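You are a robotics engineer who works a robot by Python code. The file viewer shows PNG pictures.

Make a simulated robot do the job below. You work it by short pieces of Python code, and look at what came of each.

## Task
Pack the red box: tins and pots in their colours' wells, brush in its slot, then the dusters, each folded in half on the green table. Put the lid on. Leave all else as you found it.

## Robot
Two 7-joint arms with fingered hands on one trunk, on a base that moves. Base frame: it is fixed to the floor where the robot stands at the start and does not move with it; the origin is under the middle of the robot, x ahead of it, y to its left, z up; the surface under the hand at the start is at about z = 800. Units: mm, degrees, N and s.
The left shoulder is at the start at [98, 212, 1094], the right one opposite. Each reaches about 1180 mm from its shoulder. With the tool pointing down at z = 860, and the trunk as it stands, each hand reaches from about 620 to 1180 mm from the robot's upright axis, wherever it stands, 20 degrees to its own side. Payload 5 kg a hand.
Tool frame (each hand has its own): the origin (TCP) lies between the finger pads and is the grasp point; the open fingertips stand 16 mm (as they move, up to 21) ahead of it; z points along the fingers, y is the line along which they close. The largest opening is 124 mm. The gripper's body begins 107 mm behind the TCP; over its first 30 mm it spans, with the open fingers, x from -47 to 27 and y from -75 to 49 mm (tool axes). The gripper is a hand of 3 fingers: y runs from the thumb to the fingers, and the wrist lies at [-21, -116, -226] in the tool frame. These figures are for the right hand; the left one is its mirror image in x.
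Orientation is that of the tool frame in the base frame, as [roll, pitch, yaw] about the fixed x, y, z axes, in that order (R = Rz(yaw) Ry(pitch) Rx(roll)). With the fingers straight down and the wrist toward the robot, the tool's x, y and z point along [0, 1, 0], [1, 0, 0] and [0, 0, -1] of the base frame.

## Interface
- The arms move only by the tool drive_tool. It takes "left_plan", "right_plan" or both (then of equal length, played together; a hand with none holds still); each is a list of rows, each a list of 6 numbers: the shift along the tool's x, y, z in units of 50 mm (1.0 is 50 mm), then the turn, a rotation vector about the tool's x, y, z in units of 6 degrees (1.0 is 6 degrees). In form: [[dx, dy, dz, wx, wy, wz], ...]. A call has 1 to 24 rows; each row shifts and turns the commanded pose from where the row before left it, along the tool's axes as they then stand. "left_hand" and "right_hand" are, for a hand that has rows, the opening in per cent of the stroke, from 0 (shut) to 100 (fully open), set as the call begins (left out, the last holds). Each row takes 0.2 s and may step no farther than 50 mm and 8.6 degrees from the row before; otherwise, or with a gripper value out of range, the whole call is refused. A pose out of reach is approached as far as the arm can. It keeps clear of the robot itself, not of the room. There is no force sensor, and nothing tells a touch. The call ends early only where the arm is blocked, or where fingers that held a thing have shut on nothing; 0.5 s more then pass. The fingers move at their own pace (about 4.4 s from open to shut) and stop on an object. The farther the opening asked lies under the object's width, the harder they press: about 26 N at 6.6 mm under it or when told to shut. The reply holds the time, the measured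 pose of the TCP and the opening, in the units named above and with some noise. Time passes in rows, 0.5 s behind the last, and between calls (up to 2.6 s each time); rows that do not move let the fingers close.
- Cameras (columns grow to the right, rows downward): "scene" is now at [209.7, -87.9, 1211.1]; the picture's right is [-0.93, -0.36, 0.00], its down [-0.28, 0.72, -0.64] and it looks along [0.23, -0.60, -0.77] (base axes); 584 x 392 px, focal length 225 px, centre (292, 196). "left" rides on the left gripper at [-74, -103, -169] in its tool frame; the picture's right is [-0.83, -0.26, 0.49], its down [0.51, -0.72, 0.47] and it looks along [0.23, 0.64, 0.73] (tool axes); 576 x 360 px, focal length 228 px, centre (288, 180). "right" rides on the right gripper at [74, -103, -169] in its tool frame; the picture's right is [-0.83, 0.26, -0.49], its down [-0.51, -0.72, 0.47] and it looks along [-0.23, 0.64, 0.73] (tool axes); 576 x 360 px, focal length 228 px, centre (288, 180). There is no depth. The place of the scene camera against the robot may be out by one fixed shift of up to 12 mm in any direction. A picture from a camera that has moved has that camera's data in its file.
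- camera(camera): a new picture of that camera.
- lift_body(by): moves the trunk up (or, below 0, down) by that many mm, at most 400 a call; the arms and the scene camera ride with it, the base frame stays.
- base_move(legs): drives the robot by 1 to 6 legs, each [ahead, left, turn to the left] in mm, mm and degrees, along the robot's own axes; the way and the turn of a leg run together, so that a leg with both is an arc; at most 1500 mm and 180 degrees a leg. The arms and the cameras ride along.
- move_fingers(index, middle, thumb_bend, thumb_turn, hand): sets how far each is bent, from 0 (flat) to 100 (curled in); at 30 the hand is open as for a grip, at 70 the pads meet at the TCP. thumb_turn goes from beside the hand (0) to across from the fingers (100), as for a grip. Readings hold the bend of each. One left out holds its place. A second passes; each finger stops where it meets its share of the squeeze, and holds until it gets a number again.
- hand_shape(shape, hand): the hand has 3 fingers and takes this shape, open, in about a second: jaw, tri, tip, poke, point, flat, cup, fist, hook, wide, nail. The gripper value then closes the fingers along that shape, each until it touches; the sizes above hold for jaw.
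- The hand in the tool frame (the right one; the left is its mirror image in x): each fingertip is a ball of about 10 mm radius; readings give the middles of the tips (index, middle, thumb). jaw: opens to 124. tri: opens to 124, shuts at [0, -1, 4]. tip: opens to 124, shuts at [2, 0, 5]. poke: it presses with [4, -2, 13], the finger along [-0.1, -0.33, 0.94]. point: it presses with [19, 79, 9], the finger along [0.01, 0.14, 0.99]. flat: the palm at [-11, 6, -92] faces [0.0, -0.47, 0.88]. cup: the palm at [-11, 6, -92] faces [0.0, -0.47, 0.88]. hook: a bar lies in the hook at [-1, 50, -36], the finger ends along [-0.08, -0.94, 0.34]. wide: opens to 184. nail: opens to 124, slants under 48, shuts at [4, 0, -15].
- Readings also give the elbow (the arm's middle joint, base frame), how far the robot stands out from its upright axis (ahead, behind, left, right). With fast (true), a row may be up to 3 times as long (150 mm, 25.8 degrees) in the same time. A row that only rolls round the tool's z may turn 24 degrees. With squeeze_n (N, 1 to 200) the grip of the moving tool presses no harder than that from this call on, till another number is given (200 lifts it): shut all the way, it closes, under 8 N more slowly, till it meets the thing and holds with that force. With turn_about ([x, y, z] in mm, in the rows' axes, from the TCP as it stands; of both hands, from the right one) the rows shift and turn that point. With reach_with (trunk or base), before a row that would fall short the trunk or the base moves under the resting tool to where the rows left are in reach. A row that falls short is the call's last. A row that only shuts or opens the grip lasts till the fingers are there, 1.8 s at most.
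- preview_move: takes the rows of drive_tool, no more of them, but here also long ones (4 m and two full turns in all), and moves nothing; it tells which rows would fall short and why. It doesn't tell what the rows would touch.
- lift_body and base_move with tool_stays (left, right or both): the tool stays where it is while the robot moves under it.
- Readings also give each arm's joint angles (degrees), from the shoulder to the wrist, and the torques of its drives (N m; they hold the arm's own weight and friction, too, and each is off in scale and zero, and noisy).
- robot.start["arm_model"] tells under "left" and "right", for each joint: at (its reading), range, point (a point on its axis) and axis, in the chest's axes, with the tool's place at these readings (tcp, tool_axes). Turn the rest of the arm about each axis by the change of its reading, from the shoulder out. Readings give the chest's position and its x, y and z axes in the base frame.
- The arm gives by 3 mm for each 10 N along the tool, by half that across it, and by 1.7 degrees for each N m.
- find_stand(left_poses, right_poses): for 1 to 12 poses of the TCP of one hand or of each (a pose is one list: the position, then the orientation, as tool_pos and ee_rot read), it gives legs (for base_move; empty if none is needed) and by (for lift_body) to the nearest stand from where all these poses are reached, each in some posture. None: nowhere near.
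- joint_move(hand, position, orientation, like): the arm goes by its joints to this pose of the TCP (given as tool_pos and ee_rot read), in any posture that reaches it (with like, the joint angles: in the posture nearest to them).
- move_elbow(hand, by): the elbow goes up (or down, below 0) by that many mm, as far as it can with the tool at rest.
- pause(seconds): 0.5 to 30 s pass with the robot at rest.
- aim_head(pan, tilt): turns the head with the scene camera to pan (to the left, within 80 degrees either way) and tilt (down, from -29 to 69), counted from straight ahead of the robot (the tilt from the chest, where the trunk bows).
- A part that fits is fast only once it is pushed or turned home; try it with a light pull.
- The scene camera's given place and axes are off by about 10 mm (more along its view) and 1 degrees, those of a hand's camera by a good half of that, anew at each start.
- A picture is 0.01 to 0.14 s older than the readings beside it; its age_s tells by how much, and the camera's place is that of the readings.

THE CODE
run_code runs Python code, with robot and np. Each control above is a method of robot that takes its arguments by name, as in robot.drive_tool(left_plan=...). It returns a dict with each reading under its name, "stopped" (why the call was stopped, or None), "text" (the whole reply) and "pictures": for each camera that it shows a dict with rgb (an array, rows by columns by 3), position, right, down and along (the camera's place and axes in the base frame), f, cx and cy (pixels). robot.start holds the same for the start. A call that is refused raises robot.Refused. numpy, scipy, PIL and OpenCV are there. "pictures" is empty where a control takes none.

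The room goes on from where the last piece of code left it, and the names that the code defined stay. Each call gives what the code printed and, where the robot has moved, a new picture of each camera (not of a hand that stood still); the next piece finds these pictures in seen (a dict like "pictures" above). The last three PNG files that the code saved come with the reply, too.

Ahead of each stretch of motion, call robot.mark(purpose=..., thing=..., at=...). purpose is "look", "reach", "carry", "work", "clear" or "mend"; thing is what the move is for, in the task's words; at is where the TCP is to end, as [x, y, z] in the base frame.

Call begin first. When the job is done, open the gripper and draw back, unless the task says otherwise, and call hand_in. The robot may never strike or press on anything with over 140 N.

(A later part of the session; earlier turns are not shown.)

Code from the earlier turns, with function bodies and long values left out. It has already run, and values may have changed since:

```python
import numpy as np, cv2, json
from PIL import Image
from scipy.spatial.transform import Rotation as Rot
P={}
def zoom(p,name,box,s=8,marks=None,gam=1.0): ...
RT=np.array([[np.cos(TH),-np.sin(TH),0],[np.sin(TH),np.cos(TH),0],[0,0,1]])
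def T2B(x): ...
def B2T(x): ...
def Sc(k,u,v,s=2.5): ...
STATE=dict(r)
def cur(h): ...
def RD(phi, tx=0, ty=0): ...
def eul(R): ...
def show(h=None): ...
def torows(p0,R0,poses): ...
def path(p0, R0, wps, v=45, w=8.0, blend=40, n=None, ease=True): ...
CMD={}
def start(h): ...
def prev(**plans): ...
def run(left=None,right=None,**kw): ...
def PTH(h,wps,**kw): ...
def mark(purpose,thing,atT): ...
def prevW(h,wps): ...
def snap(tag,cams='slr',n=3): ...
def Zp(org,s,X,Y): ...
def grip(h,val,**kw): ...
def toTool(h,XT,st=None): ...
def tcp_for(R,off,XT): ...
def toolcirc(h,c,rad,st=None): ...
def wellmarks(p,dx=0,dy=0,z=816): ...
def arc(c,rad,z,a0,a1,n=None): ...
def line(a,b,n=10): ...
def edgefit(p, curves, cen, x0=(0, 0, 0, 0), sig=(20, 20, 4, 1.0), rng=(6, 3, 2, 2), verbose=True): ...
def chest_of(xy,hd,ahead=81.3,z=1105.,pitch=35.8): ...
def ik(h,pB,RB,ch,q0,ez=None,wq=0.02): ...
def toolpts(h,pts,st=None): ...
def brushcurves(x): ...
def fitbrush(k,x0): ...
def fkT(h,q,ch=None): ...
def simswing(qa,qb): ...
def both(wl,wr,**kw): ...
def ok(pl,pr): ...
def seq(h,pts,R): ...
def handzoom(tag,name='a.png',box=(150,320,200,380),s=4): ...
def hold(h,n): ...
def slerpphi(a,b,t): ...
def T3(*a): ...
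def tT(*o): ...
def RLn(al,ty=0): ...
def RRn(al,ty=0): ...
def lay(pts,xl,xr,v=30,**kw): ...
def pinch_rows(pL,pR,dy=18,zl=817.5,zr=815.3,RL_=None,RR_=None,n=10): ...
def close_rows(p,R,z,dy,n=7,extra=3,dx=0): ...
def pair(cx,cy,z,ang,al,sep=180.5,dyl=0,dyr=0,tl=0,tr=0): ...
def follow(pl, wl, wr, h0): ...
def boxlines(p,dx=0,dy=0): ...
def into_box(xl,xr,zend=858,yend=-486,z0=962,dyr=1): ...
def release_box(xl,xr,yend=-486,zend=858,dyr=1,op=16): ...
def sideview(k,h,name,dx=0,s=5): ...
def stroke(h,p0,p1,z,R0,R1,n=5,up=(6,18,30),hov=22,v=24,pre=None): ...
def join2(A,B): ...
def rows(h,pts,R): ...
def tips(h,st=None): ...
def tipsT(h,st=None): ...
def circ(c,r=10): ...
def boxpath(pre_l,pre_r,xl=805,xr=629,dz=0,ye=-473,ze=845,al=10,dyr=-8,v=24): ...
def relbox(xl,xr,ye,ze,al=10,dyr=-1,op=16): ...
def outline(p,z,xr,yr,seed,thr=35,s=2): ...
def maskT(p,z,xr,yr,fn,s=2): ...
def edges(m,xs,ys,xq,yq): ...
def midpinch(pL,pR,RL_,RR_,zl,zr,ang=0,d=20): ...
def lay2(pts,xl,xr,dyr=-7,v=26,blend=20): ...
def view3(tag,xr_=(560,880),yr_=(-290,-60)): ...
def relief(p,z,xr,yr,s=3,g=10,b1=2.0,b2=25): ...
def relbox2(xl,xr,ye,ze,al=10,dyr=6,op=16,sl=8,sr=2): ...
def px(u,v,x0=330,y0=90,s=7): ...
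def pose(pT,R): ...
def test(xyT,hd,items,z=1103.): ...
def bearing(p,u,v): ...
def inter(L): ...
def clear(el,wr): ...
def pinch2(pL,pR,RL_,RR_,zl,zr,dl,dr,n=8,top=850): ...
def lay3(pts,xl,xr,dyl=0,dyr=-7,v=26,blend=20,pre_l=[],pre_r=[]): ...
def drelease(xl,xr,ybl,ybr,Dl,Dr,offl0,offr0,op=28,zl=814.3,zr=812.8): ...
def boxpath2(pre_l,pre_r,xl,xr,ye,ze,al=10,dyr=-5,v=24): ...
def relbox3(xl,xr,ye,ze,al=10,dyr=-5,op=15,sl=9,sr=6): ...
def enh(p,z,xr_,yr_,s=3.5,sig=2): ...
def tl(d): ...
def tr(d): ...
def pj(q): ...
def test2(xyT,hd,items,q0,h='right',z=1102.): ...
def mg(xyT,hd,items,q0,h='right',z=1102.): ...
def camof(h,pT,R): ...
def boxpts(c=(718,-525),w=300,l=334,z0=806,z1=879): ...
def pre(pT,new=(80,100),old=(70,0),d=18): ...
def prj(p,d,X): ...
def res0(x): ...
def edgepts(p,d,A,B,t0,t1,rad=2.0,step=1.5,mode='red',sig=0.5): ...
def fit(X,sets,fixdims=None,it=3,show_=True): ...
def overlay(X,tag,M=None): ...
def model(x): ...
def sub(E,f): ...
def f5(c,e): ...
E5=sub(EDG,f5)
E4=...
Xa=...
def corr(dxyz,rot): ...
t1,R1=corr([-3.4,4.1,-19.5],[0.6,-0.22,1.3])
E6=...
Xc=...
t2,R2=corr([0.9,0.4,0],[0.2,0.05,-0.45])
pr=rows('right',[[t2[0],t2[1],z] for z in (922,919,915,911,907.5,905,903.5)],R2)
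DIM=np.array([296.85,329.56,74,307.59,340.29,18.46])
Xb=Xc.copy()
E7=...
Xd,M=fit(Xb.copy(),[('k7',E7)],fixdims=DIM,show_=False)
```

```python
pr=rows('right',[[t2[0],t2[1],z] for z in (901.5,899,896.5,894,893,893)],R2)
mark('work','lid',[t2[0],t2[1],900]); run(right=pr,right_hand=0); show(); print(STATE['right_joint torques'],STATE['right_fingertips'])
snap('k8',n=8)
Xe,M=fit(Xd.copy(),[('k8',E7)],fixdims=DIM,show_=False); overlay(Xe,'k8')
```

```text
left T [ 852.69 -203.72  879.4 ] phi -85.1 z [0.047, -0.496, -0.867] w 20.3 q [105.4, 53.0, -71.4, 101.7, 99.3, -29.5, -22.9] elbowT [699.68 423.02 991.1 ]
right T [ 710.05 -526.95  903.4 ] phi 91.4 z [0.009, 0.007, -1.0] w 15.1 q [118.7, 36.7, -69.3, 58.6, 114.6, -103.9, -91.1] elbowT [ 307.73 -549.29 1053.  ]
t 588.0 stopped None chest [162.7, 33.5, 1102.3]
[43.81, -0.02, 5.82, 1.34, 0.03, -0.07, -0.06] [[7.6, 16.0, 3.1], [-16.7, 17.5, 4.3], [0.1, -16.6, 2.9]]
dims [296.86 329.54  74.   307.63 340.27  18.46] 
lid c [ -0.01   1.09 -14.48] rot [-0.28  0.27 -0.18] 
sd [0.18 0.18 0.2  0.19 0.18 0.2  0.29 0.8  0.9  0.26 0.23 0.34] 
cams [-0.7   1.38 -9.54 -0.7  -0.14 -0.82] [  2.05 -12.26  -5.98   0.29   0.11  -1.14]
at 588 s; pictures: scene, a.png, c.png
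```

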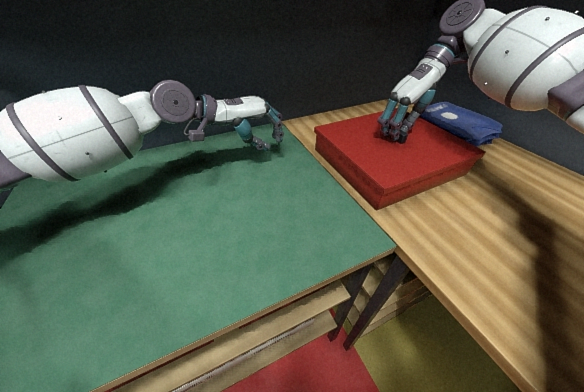

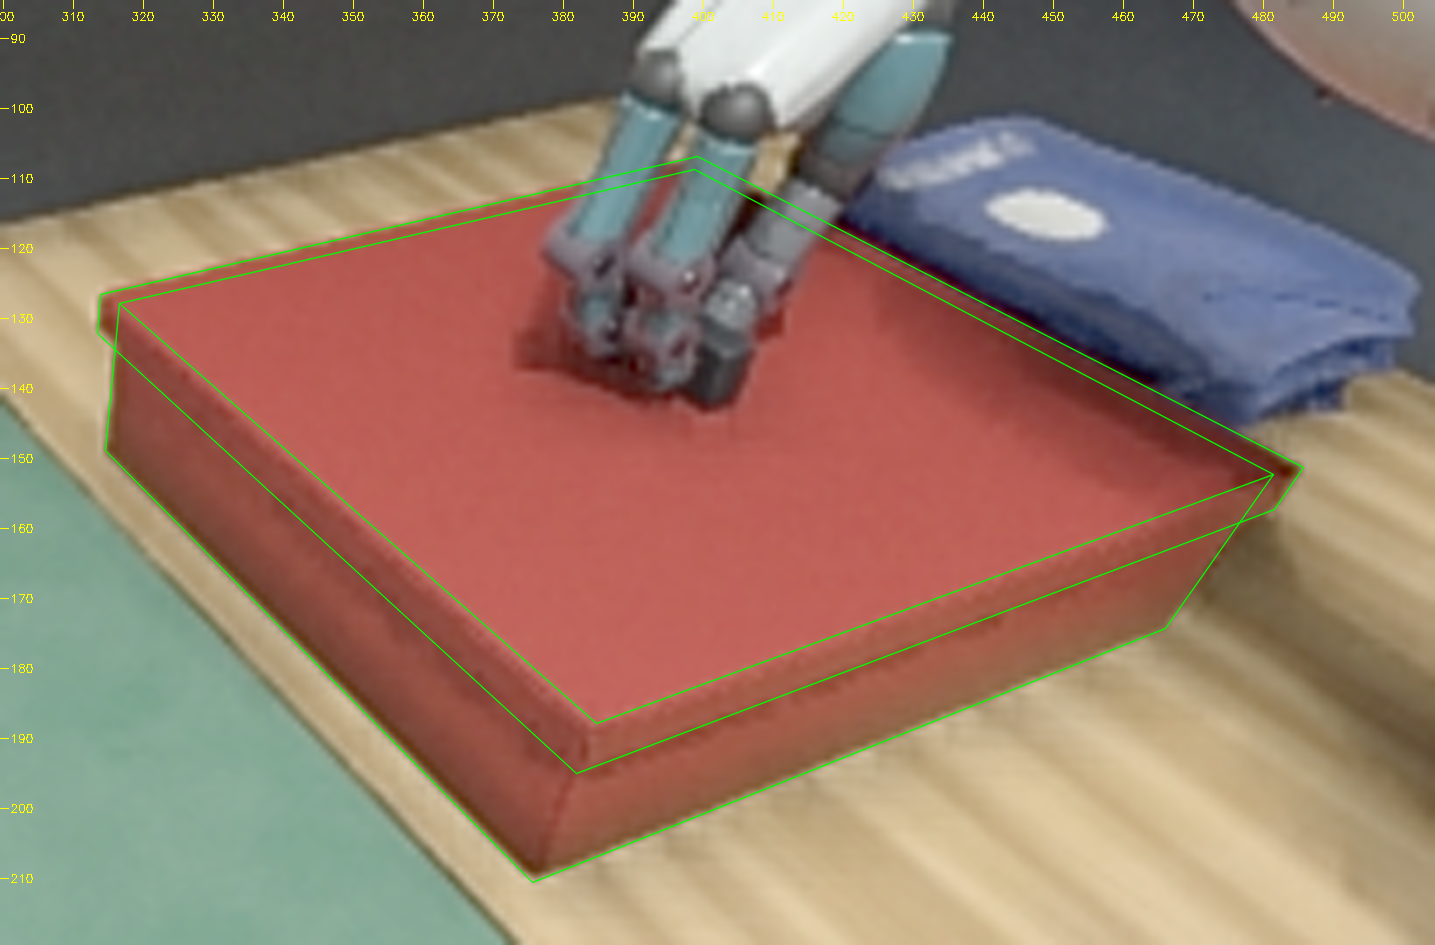

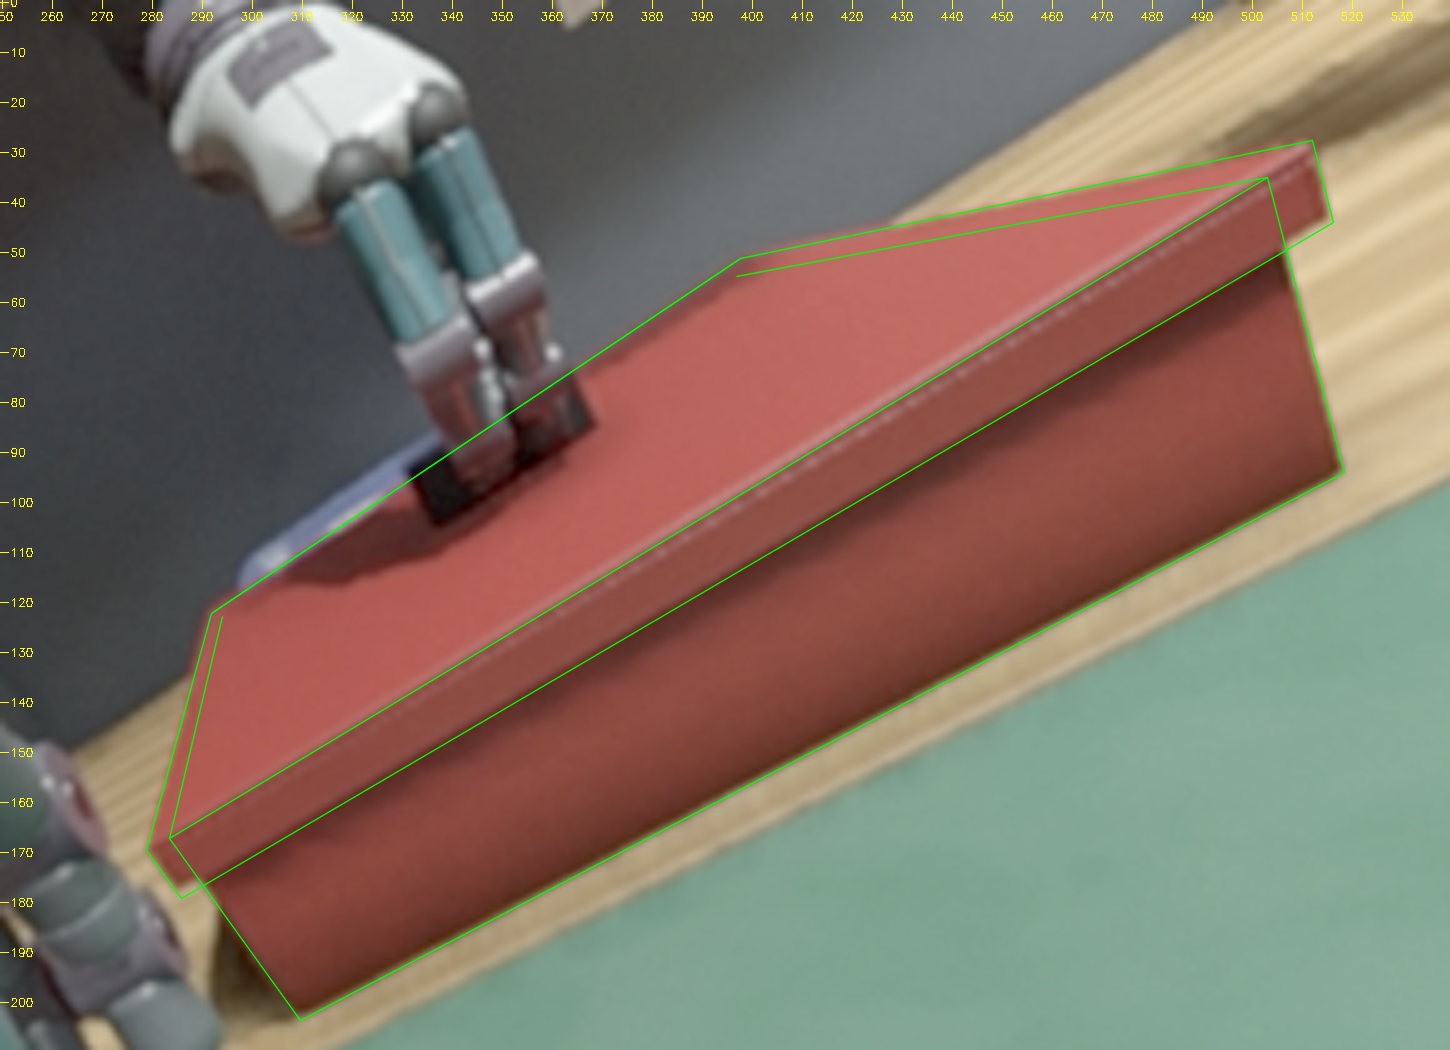

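```python
pr=rows('right',[[t2[0],t2[1],z] for z in (897,902,905,907.5,909)],R2)
mark('work','lid',[t2[0],t2[1],909]); run(right=pr,right_hand=0); show(); print(STATE['right_joint torques'],STATE['right_fingertips'])
snap('k9',n=8)
Xf=Xe.copy(); Xf[8]+=2.5
Xf,M=fit(Xf,[('k9',E7)],fixdims=DIM,show_=False); overlay(Xe,'k9')
```

```text
left T [ 853.79 -204.13  878.9 ] phi -85.0 z [0.045, -0.495, -0.868] w 20.3 q [105.5, 53.0, -71.4, 101.8, 99.3, -29.6, -22.7] elbowT [699.99 422.98 990.2 ]
right T [ 709.93 -527.38  909.8 ] phi 91.5 z [0.005, 0.014, -1.0] w 14.8 q [119.7, 36.8, -70.2, 58.6, 115.7, -104.1, -90.8] elbowT [ 306.93 -550.46 1058.1 ]
t 589.5 stopped None chest [163.8, 32.1, 1101.3]
[62.41, 0.19, 13.5, 1.19, 1.27, -0.02, 0.06] [[7.6, 16.0, 3.1], [-14.7, 16.9, 4.9], [0.1, -16.6, 2.9]]
dims [296.86 329.54  74.   307.62 340.27  18.46] 
lid c [-0.35  1.11 -9.25] rot [-0.16  0.3   0.43] 
sd [0.18 0.18 0.2  0.18 0.18 0.2  0.29 0.78 0.9  0.27 0.23 0.34] 
cams [-2.4  -0.08 -9.33 -0.58 -0.27 -0.71] [  0.99 -12.54  -4.95   0.43   0.05  -1.03]
at 589 s; pictures: scene, right, a.png, c.png
```

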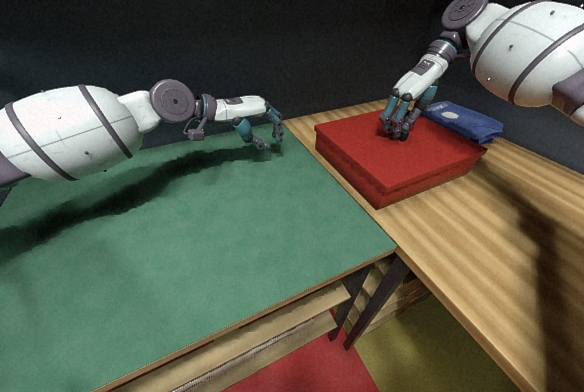

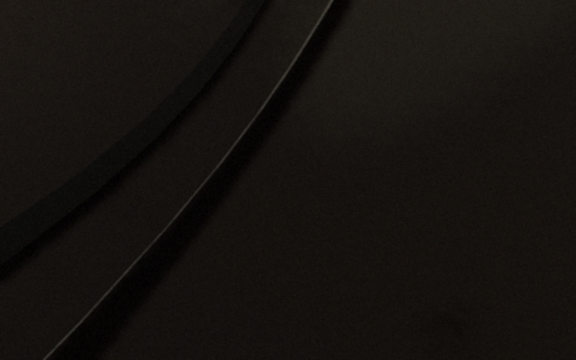

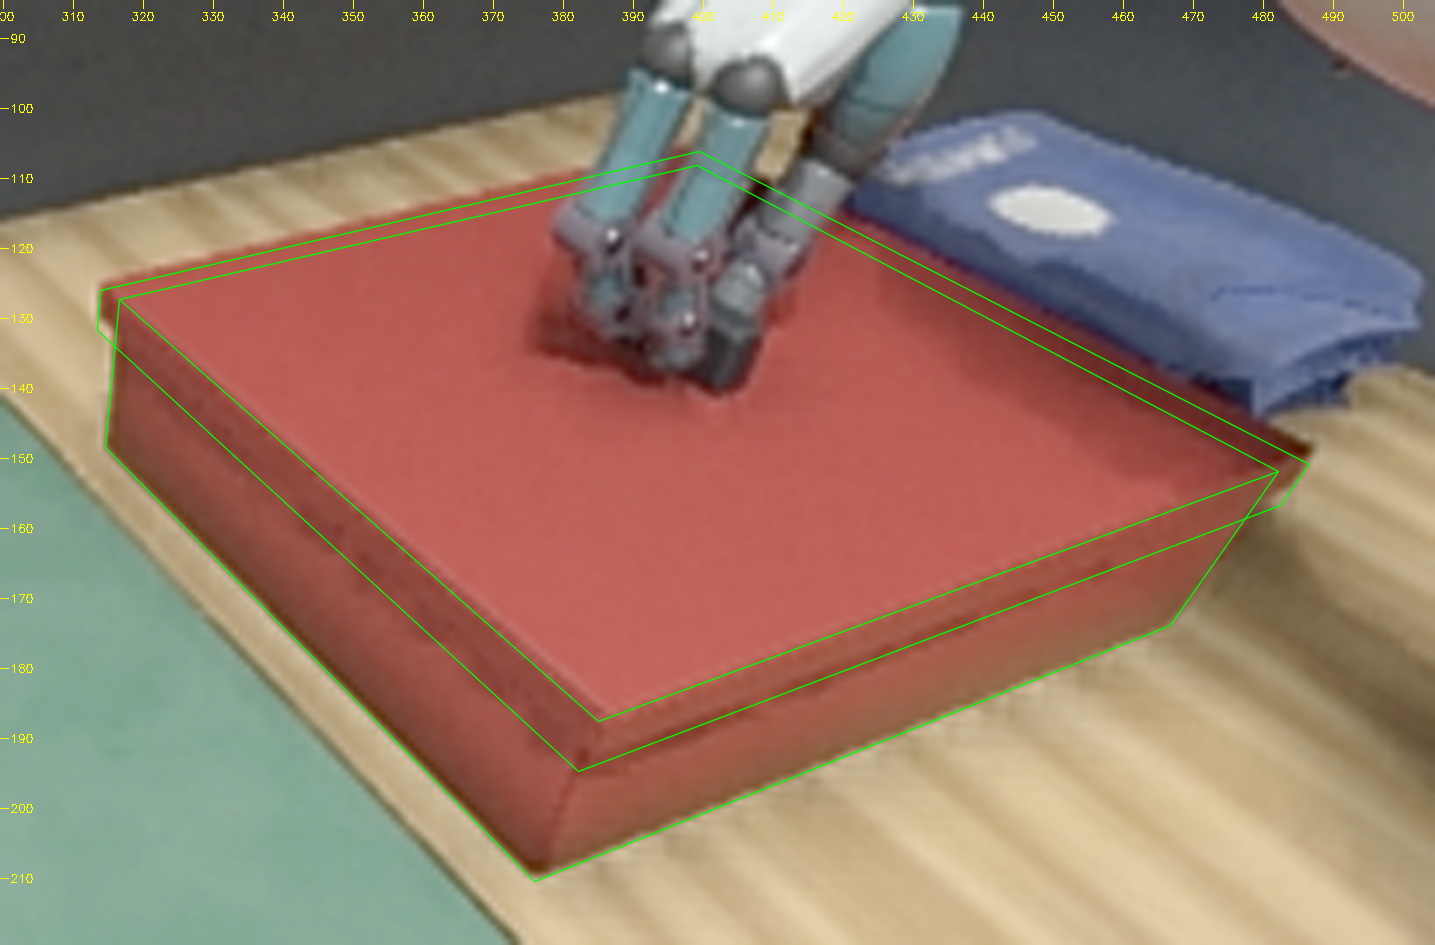

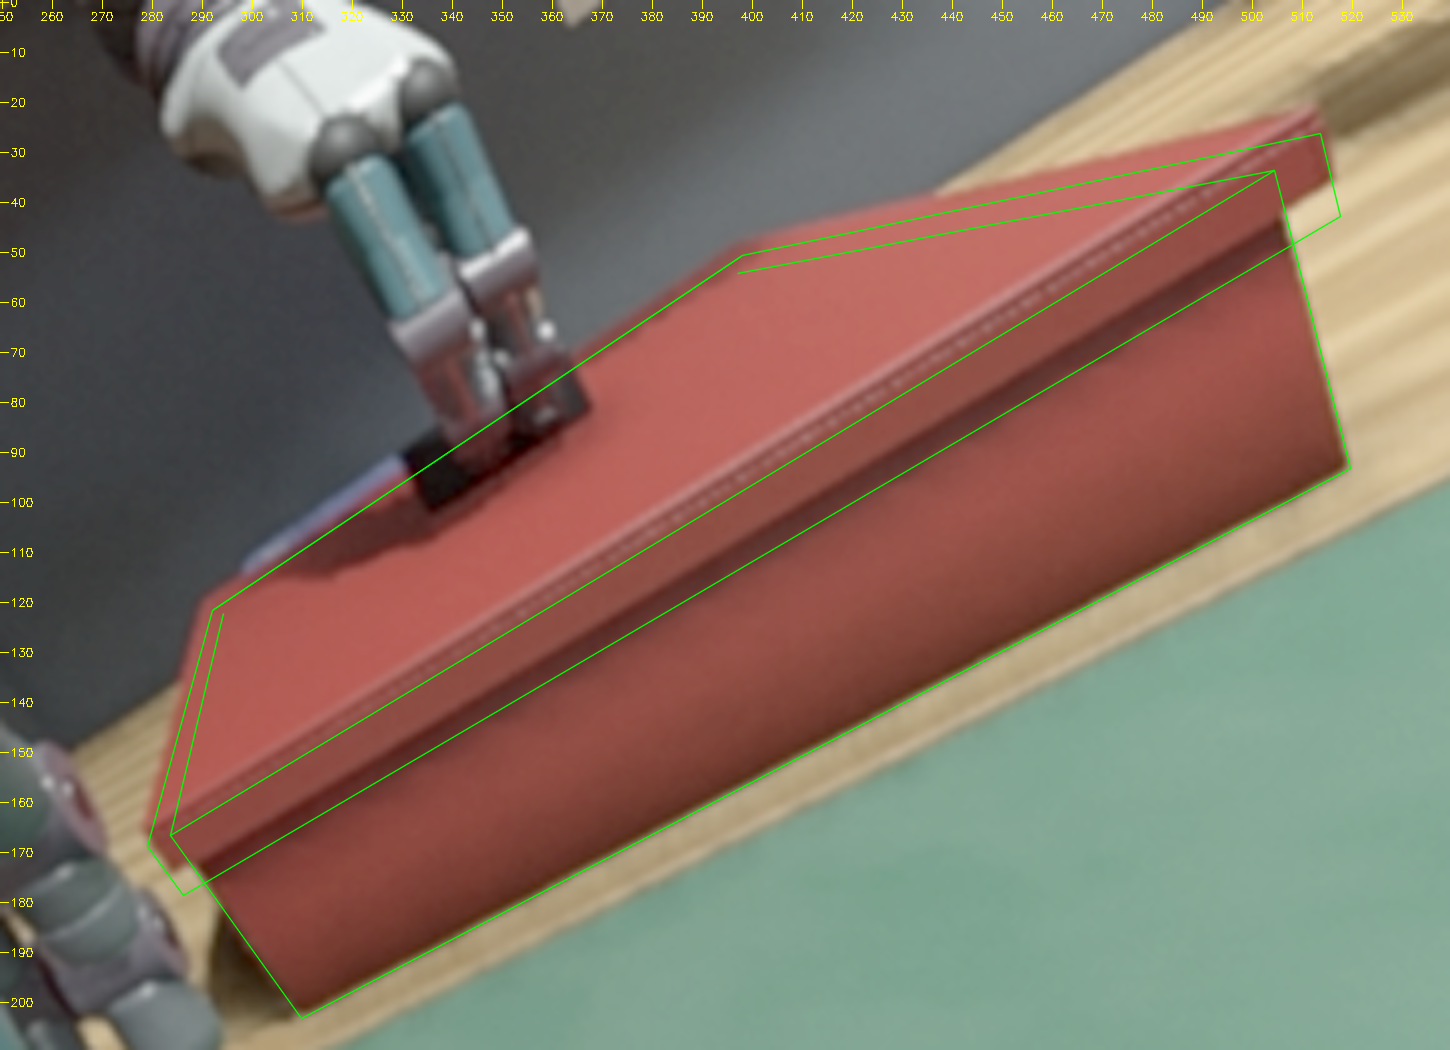

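```python
zs=(914,920,922,919,913,907,903,898,893,888,885,885,885,891,898,903)
mark('work','lid',[t2[0],t2[1],903]); run(right=rows('right',[[t2[0],t2[1],z] for z in zs],R2),right_hand=0); show(); print(STATE['right_joint torques'],STATE['right_fingertips'],STATE['right_grip_width'])
snap('k10',n=8)
Xg,M=fit(Xe.copy(),[('k10',E7)],fixdims=DIM,show_=False)
if STATE['stopped'] is None:
    z0=B2T(cur('right')[0])[2]
    mark('work','lid',[t2[0],t2[1],z0+4]); run(right=rows('right',[[t2[0],t2[1],z0+d] for d in (1.5,3,4)],R2),right_hand=0); show(); print(STATE['right_joint torques'])
    snap('k11',n=8); Xh=Xg.copy(); Xh[8]+=2
    Xh,M=fit(Xh,[('k11',E7)],fixdims=DIM,show_=False); overlay(Xg,'k11')
```

```text
left T [ 853.96 -203.99  878.9 ] phi -85.0 z [0.045, -0.495, -0.868] w 20.3 q [105.5, 53.0, -71.4, 101.8, 99.3, -29.6, -22.8] elbowT [699.99 422.98 990.2 ]
right T [ 710.27 -527.01  903.5 ] phi 91.5 z [0.005, 0.014, -1.0] w 15.9 q [119.1, 36.9, -69.7, 58.8, 115.3, -104.0, -91.0] elbowT [ 307.11 -550.33 1053.8 ]
t 593.1 stopped None chest [163.9, 32.1, 1101.4]
[62.51, 0.69, 13.8, 1.78, 1.21, -0.02, 0.1] [[7.6, 16.0, 3.1], [-16.5, 16.4, 4.0], [0.1, -16.6, 2.9]] 15.9
dims [296.86 329.54  74.   307.62 340.27  18.46] 
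lid c [ -0.32   0.77 -14.53] rot [-0.16  0.3   0.39] 
sd [0.18 0.18 0.2  0.18 0.18 0.2  0.29 0.78 0.9  0.27 0.23 0.34] 
cams [-1.78 -0.28 -9.08 -0.56 -0.2  -0.73] [  0.22 -12.49  -4.68   0.48  -0.    -0.94]
left T [ 853.88 -204.11  878.8 ] phi -85.0 z [0.045, -0.495, -0.868] w 20.3 q [105.5, 53.0, -71.4, 101.8, 99.3, -29.6, -22.8] elbowT [699.99 422.98 990.2 ]
right T [ 710.66 -527.45  907.5 ] phi 91.5 z [0.007, 0.014, -1.0] w 15.9 q [119.3, 36.7, -69.6, 58.5, 115.3, -104.2, -90.9] elbowT [ 307.6  -549.12 1055.  ]
t 593.8 stopped None chest [163.8, 32.2, 1101.5]
[62.55, 0.34, 13.24, 1.55, 1.2, -0.05, 0.06]
dims [296.86 329.54  74.   307.63 340.27  18.46] 
lid c [ -0.27   0.17 -10.32] rot [-0.81  1.1   0.27] 
sd [0.18 0.18 0.2  0.19 0.18 0.2  0.29 0.79 0.93 0.27 0.23 0.35] 
cams [ -2.76  -0.2  -10.18  -0.61  -0.34  -0.7 ] [  0.89 -12.4   -4.67   0.46   0.05  -1.  ]
at 594 s; pictures: scene, a.png, c.png
```

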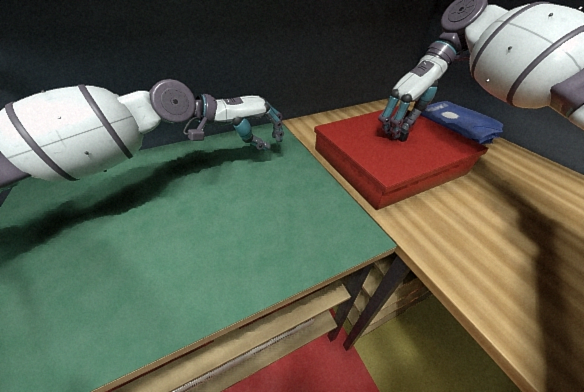

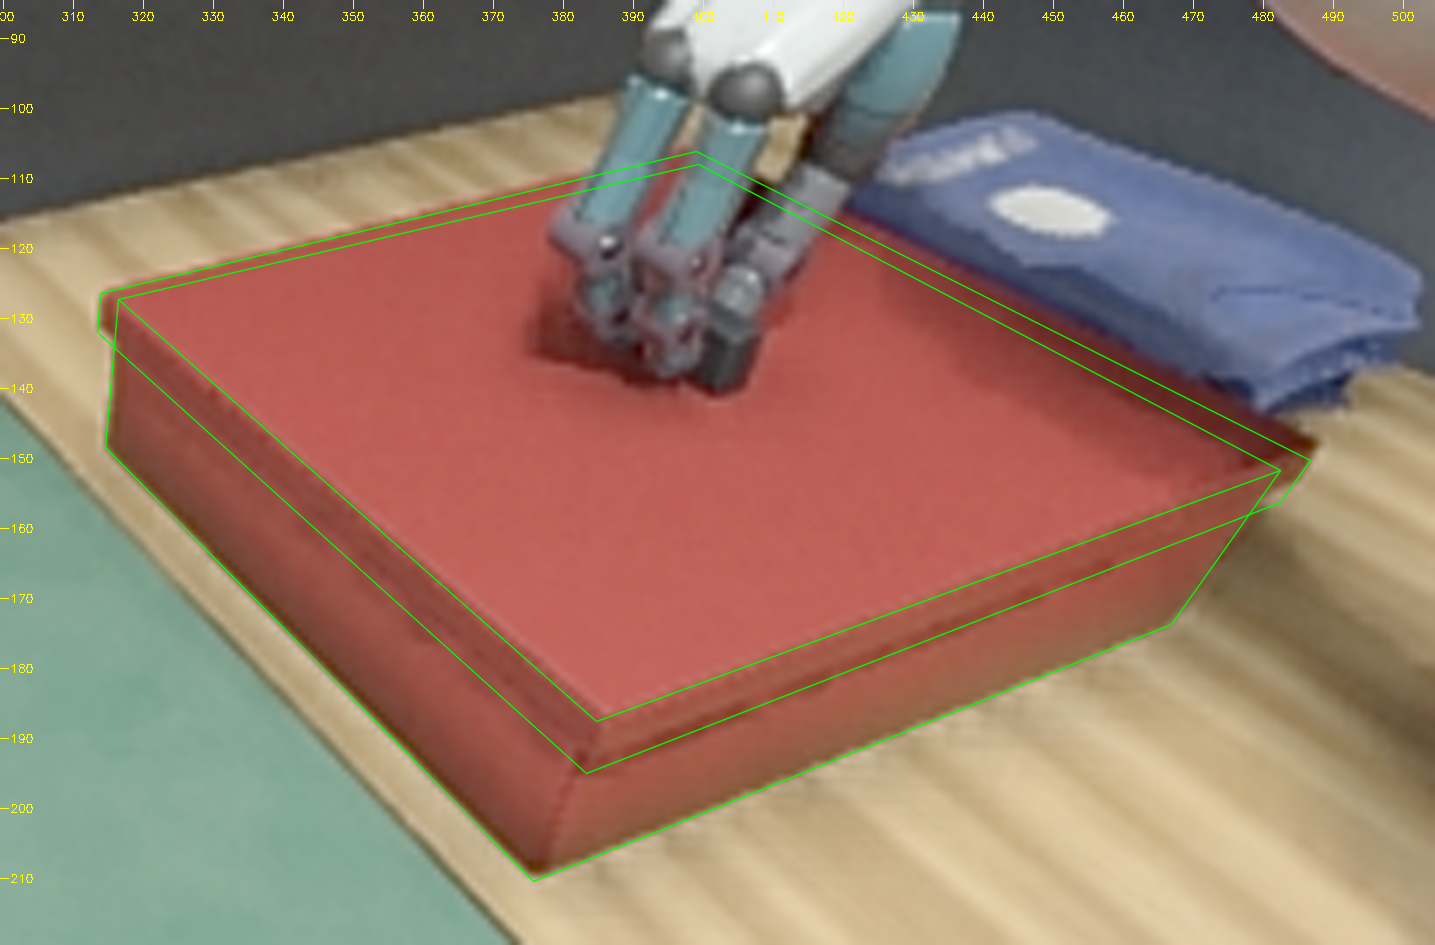

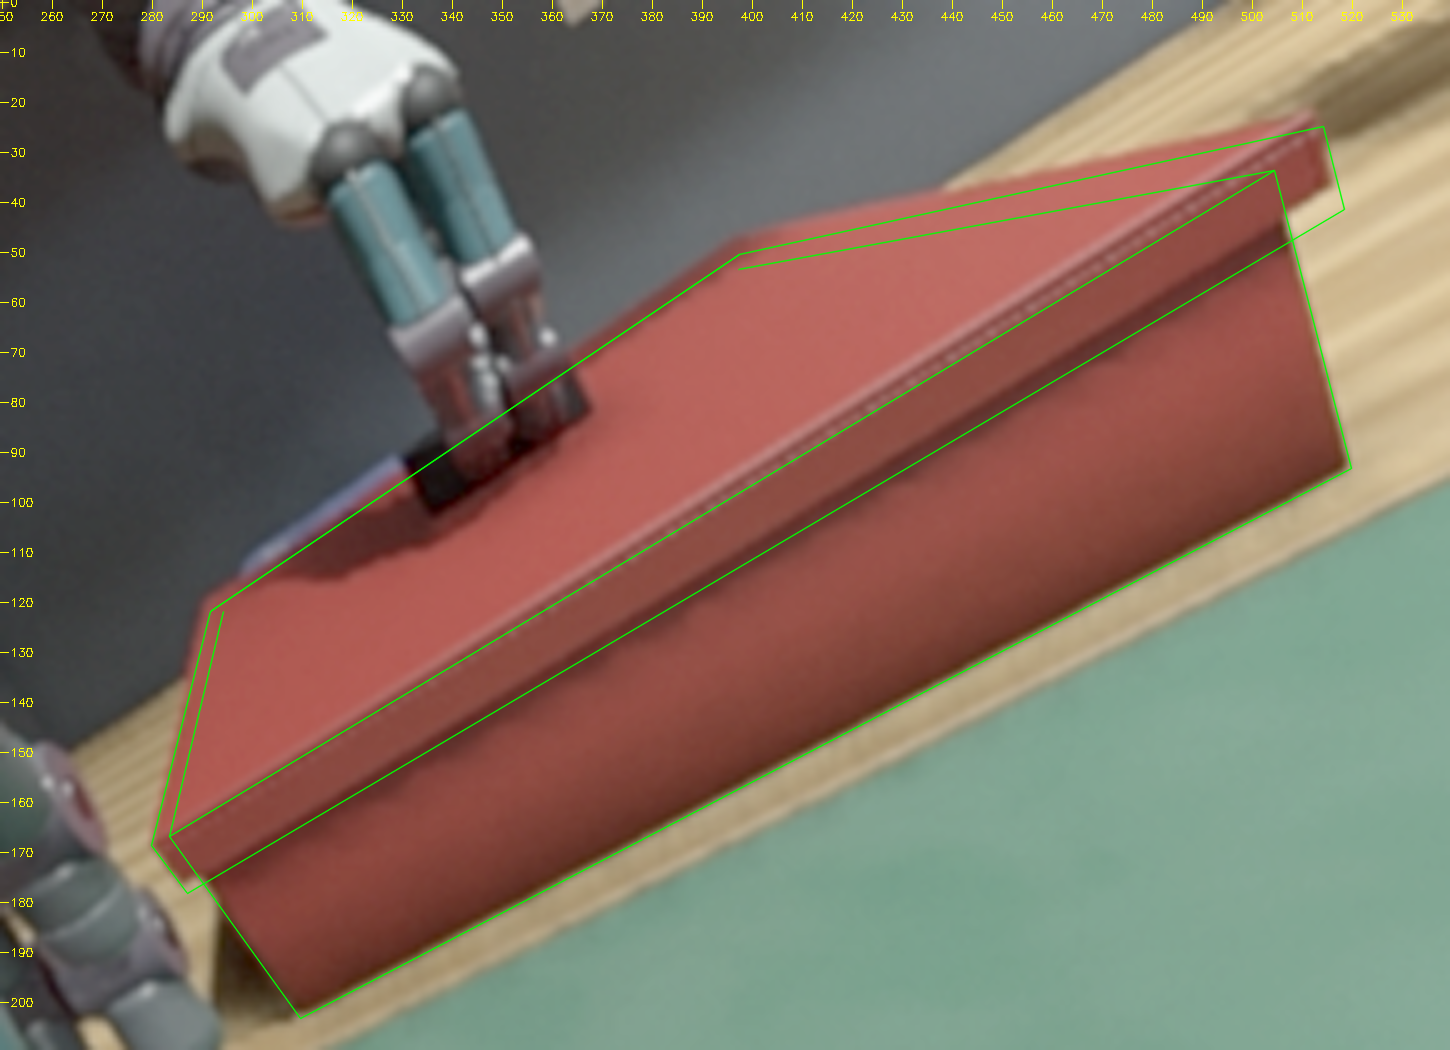

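```python
mark('carry','lid',[t2[0],t2[1],903.3])
run(right=rows('right',[[t2[0],t2[1],z] for z in (905,902,898,898,901,903.2)],R2),right_hand=0); show()
up=rows('right',[[t2[0],t2[1],z] for z in (903.2,903.2,903.2,905,912,925,943)],R2)
CM=dict(CMD); 
tail=path(up[-1][0],R2,[(T2B([690,-522,975]),RD(89)),(T2B([480,-490,990]),RD(62))],v=36,blend=25)
R_=up+tail
L=[start('left')]*7+PTH('left',[([800,-130,950],RD(-80,tx=-15))],n=len(tail))
print(len(R_))
if ok(L,R_):
    mark('clear','lid',[480,-490,990]); run(left=L,right=R_,left_hand=100,right_hand=100); show()
    snap('k12',n=8)
    zoom(P['sk12'],'a.png',(290,70,584,230),s=5,gam=0.6); zoom(P['lk12'],'c.png',(230,0,576,240),s=4,gam=0.6)
```

```text
left T [ 853.79 -204.13  878.7 ] phi -85.0 z [0.045, -0.495, -0.868] w 20.3 q [105.5, 53.0, -71.4, 101.8, 99.3, -29.6, -22.8] elbowT [699.99 422.98 990.2 ]
right T [ 710.01 -527.27  903.6 ] phi 91.5 z [0.007, 0.014, -1.0] w 15.9 q [118.9, 36.8, -69.2, 58.7, 115.0, -104.1, -90.9] elbowT [ 306.8  -549.77 1052.  ]
t 595.4 stopped None chest [163.8, 32.1, 1101.5]
16
left T [ 799.67 -130.73  950.1 ] phi -80.2 z [0.048, -0.256, -0.965] w 117.2 q [117.6, 59.5, -73.5, 114.0, 88.3, -48.1, 1.7] elbowT [ 690.93  464.93 1059.9 ]
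right T [ 479.76 -489.6   990.2 ] phi 61.9 z [-0.006, -0.003, -1.0] w 118.0 q [117.4, 71.9, -63.8, 106.0, 122.1, -85.9, -51.8] elbowT [  23.96 -610.68 1079.  ]
t 602.1 stopped None chest [163.7, 32.4, 1101.5]
at 605 s; pictures: scene, right, left, a.png, c.png
```

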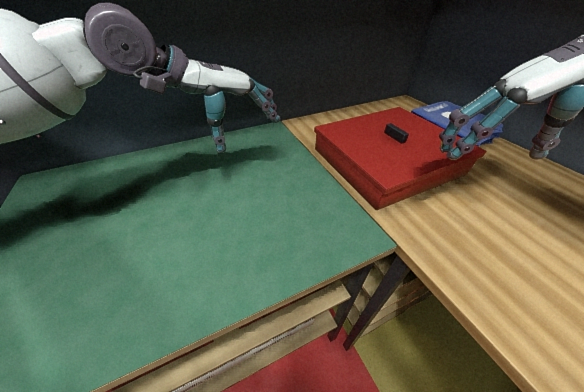

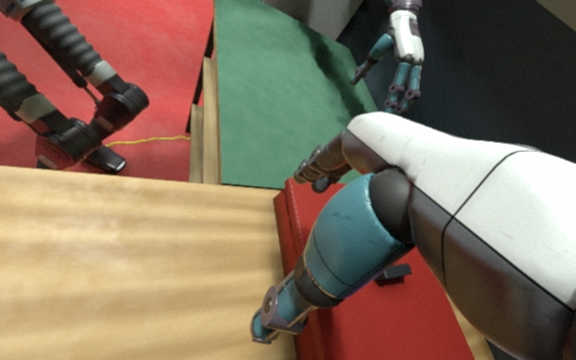

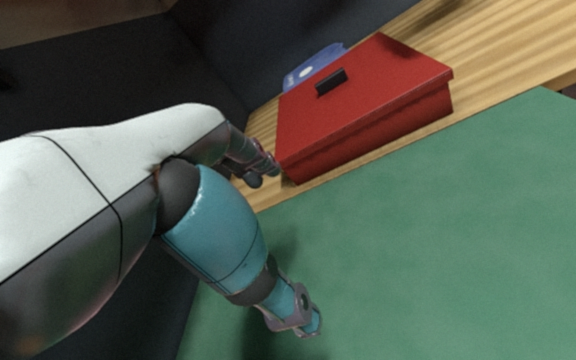

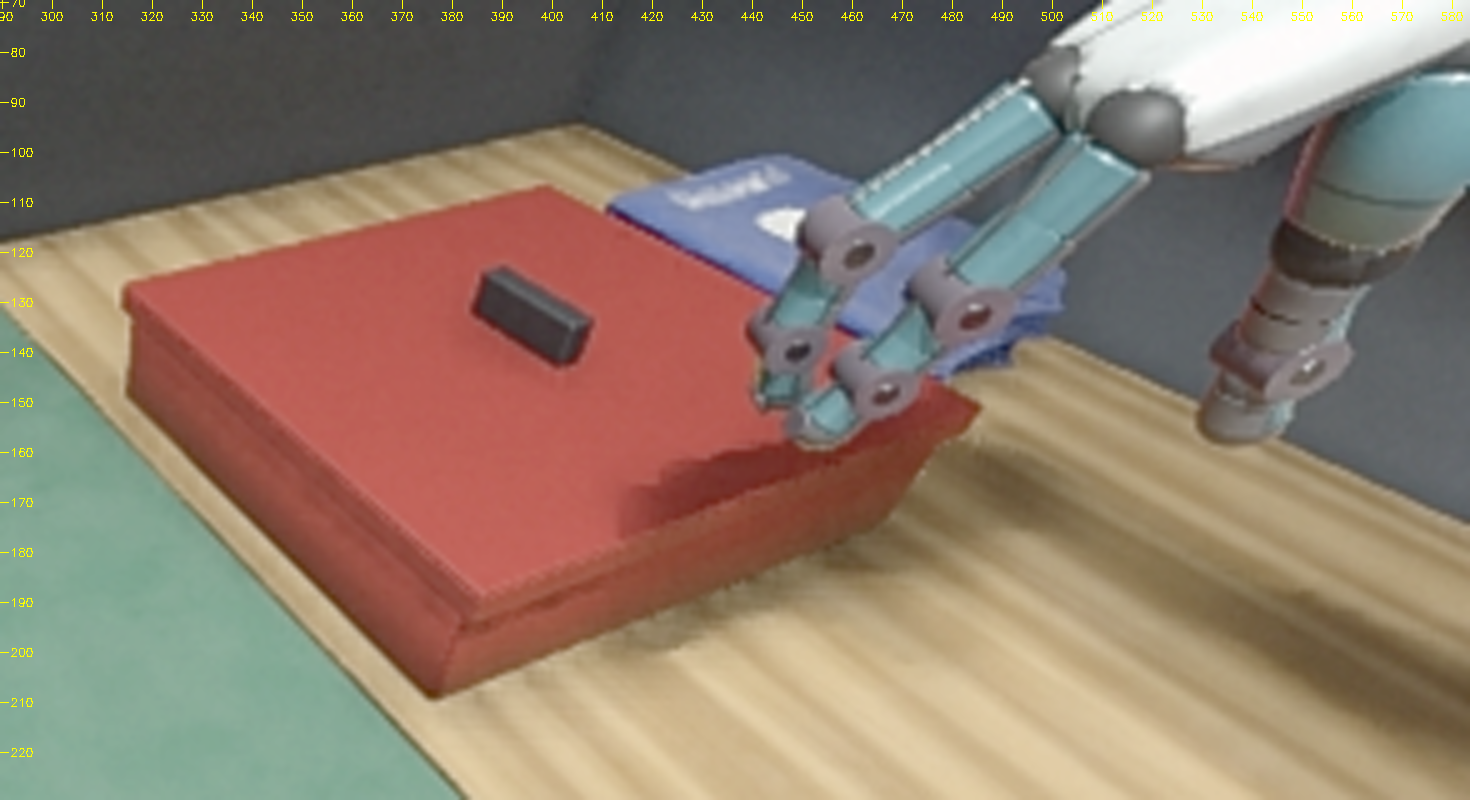

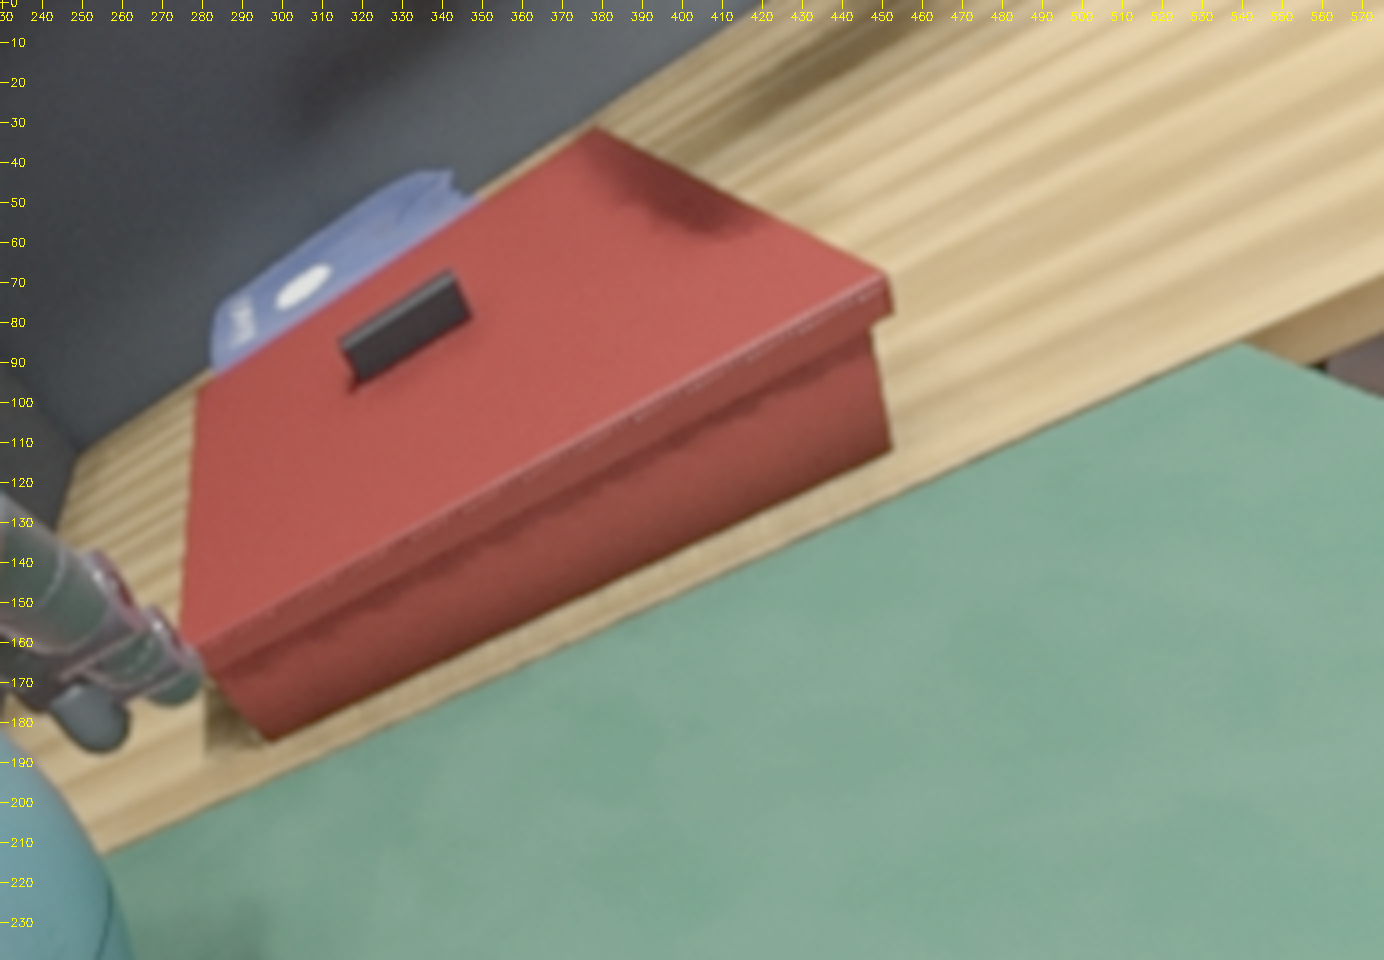

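```python
E12={'s':[('bbF','bbN',.04,.96),('bbN','bbM',.04,.96),('btF','bbF',.45,.88),('btM','bbM',.45,.88),('ltF','ltG',.04,.96),('ltM','ltG',.03,.1),('ltM','ltG',.45,.96),('ltF','lbF',.3,.7),('ltM','lbM',.3,.7)],
    'l':[('bbF','bbN',.03,.97),('btN','bbN',.35,.9),('ltN','lbN',.15,.85),('ltF','ltG',.15,.95),('ltM','ltN',.04,.95),('ltG','ltM',.04,.96)]}
Xi,M=fit(Xg.copy(),[('k12',E12)],fixdims=DIM,show_=False); overlay(Xi,'k12')
print(STATE['left_joint torques'],STATE['right_joint torques'])
```

```text
dims [296.87 329.57  73.99 307.55 340.29  18.46] 
lid c [ -0.39   1.54 -11.84] rot [-1.38  0.24 -0.13] 
sd [0.18 0.18 0.2  0.19 0.18 0.2  0.28 0.88 1.06 0.32 0.27 0.25] 
cams [ -3.13   3.9  -10.33  -1.1   -0.03  -0.57] [  5.65  -5.08 -14.53  -0.91   0.45  -1.1 ]
[33.68, 3.31, 19.98, 5.53, 0.13, 1.51, 0.48] [34.43, 1.99, 15.53, -0.95, 0.85, 0.69, 0.04]
at 605 s; pictures: a.png, c.png
```

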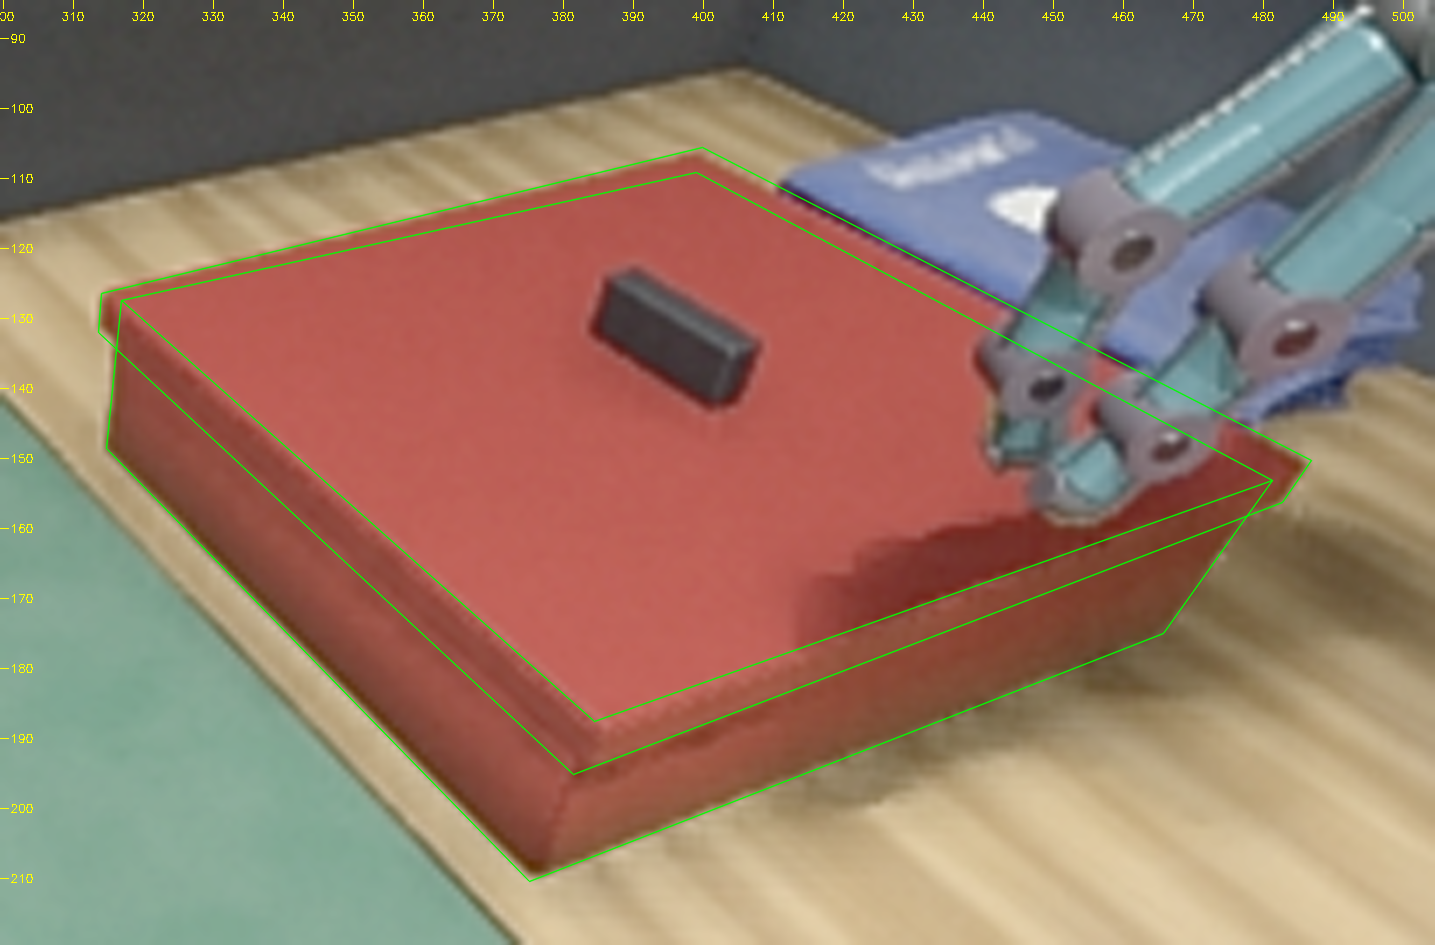

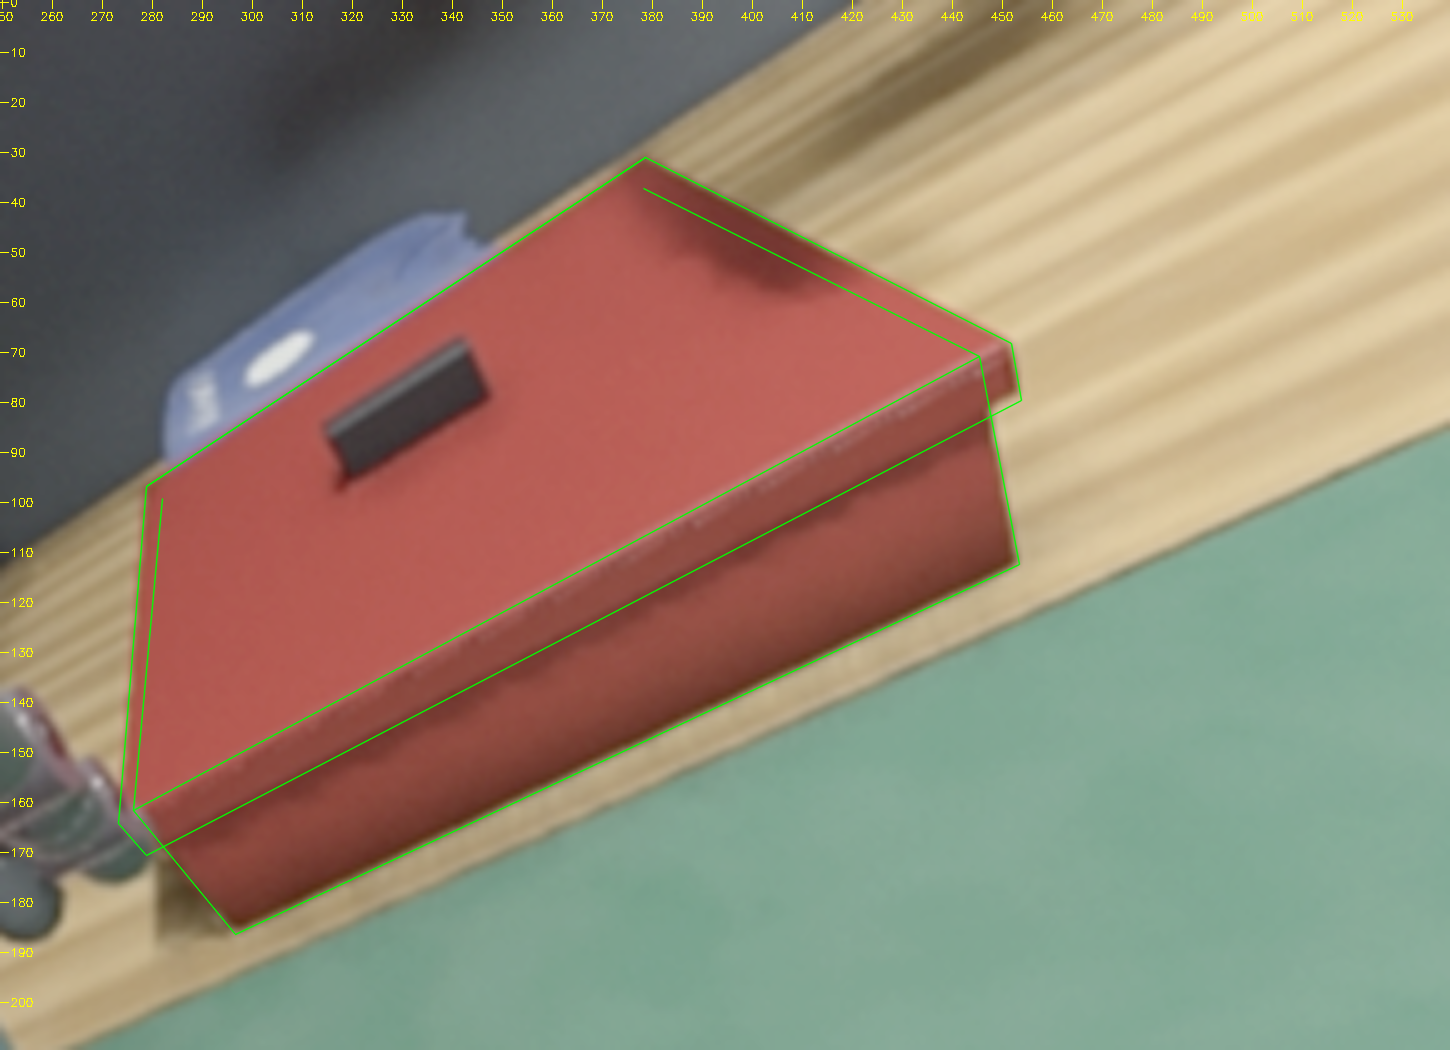

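```python
D=model(Xg); GAM=1
for a,b,t0,t1 in (('ltF','ltG',.04,.3),('ltF','ltG',.3,.62),('ltM','ltG',.02,.09),('ltM','lbM',.2,.8),('ltF','lbF',.2,.8),('bbF','bbN',.05,.95),('btM','bbM',.5,.9)):
    o=[]
    for tag in ('k7','k10','k11','k12'):
        pts=edgepts(P['sk10']|{'rgb':P['s'+tag]['rgb']},Xg[12:18],D[a],D[b],t0,t1,2.6,step=0.7); A,B=prj(P['sk10'],Xg[12:18],np.array([D[a],D[b]])); t=(B-A)/np.linalg.norm(B-A)
        o.append(round(float(np.median((pts-A)@np.array([-t[1],t[0]]))),2) if len(pts) else None)
    print(a,b,t0,o)
a=P['sk10']['rgb'][90:220,300:505].astype(float); b=P['sk12']['rgb'][90:220,300:505].astype(float)
im=np.dstack([a[...,1],b[...,1],b[...,1]]); Image.fromarray(cv2.resize((255*(im/255)**0.6).astype(np.uint8),None,fx=7,fy=7,interpolation=cv2.INTER_CUBIC)).save('a.png')
```

```text
ltF ltG 0.04 [0.05, -0.1, -0.25, 0.0]
ltF ltG 0.3 [0.2, -0.0, -0.5, 0.1]
ltM ltG 0.02 [-1.0, -0.1, None, -0.4]
ltM lbM 0.2 [-0.2, -0.05, 0.0, 0.1]
ltF lbF 0.2 [-0.1, 0.0, -0.1, -0.1]
bbF bbN 0.05 [0.2, 0.0, 0.1, 0.1]
btM bbM 0.5 [0.4, 0.0, 0.2, 0.3]
at 605 s; pictures: a.png
```

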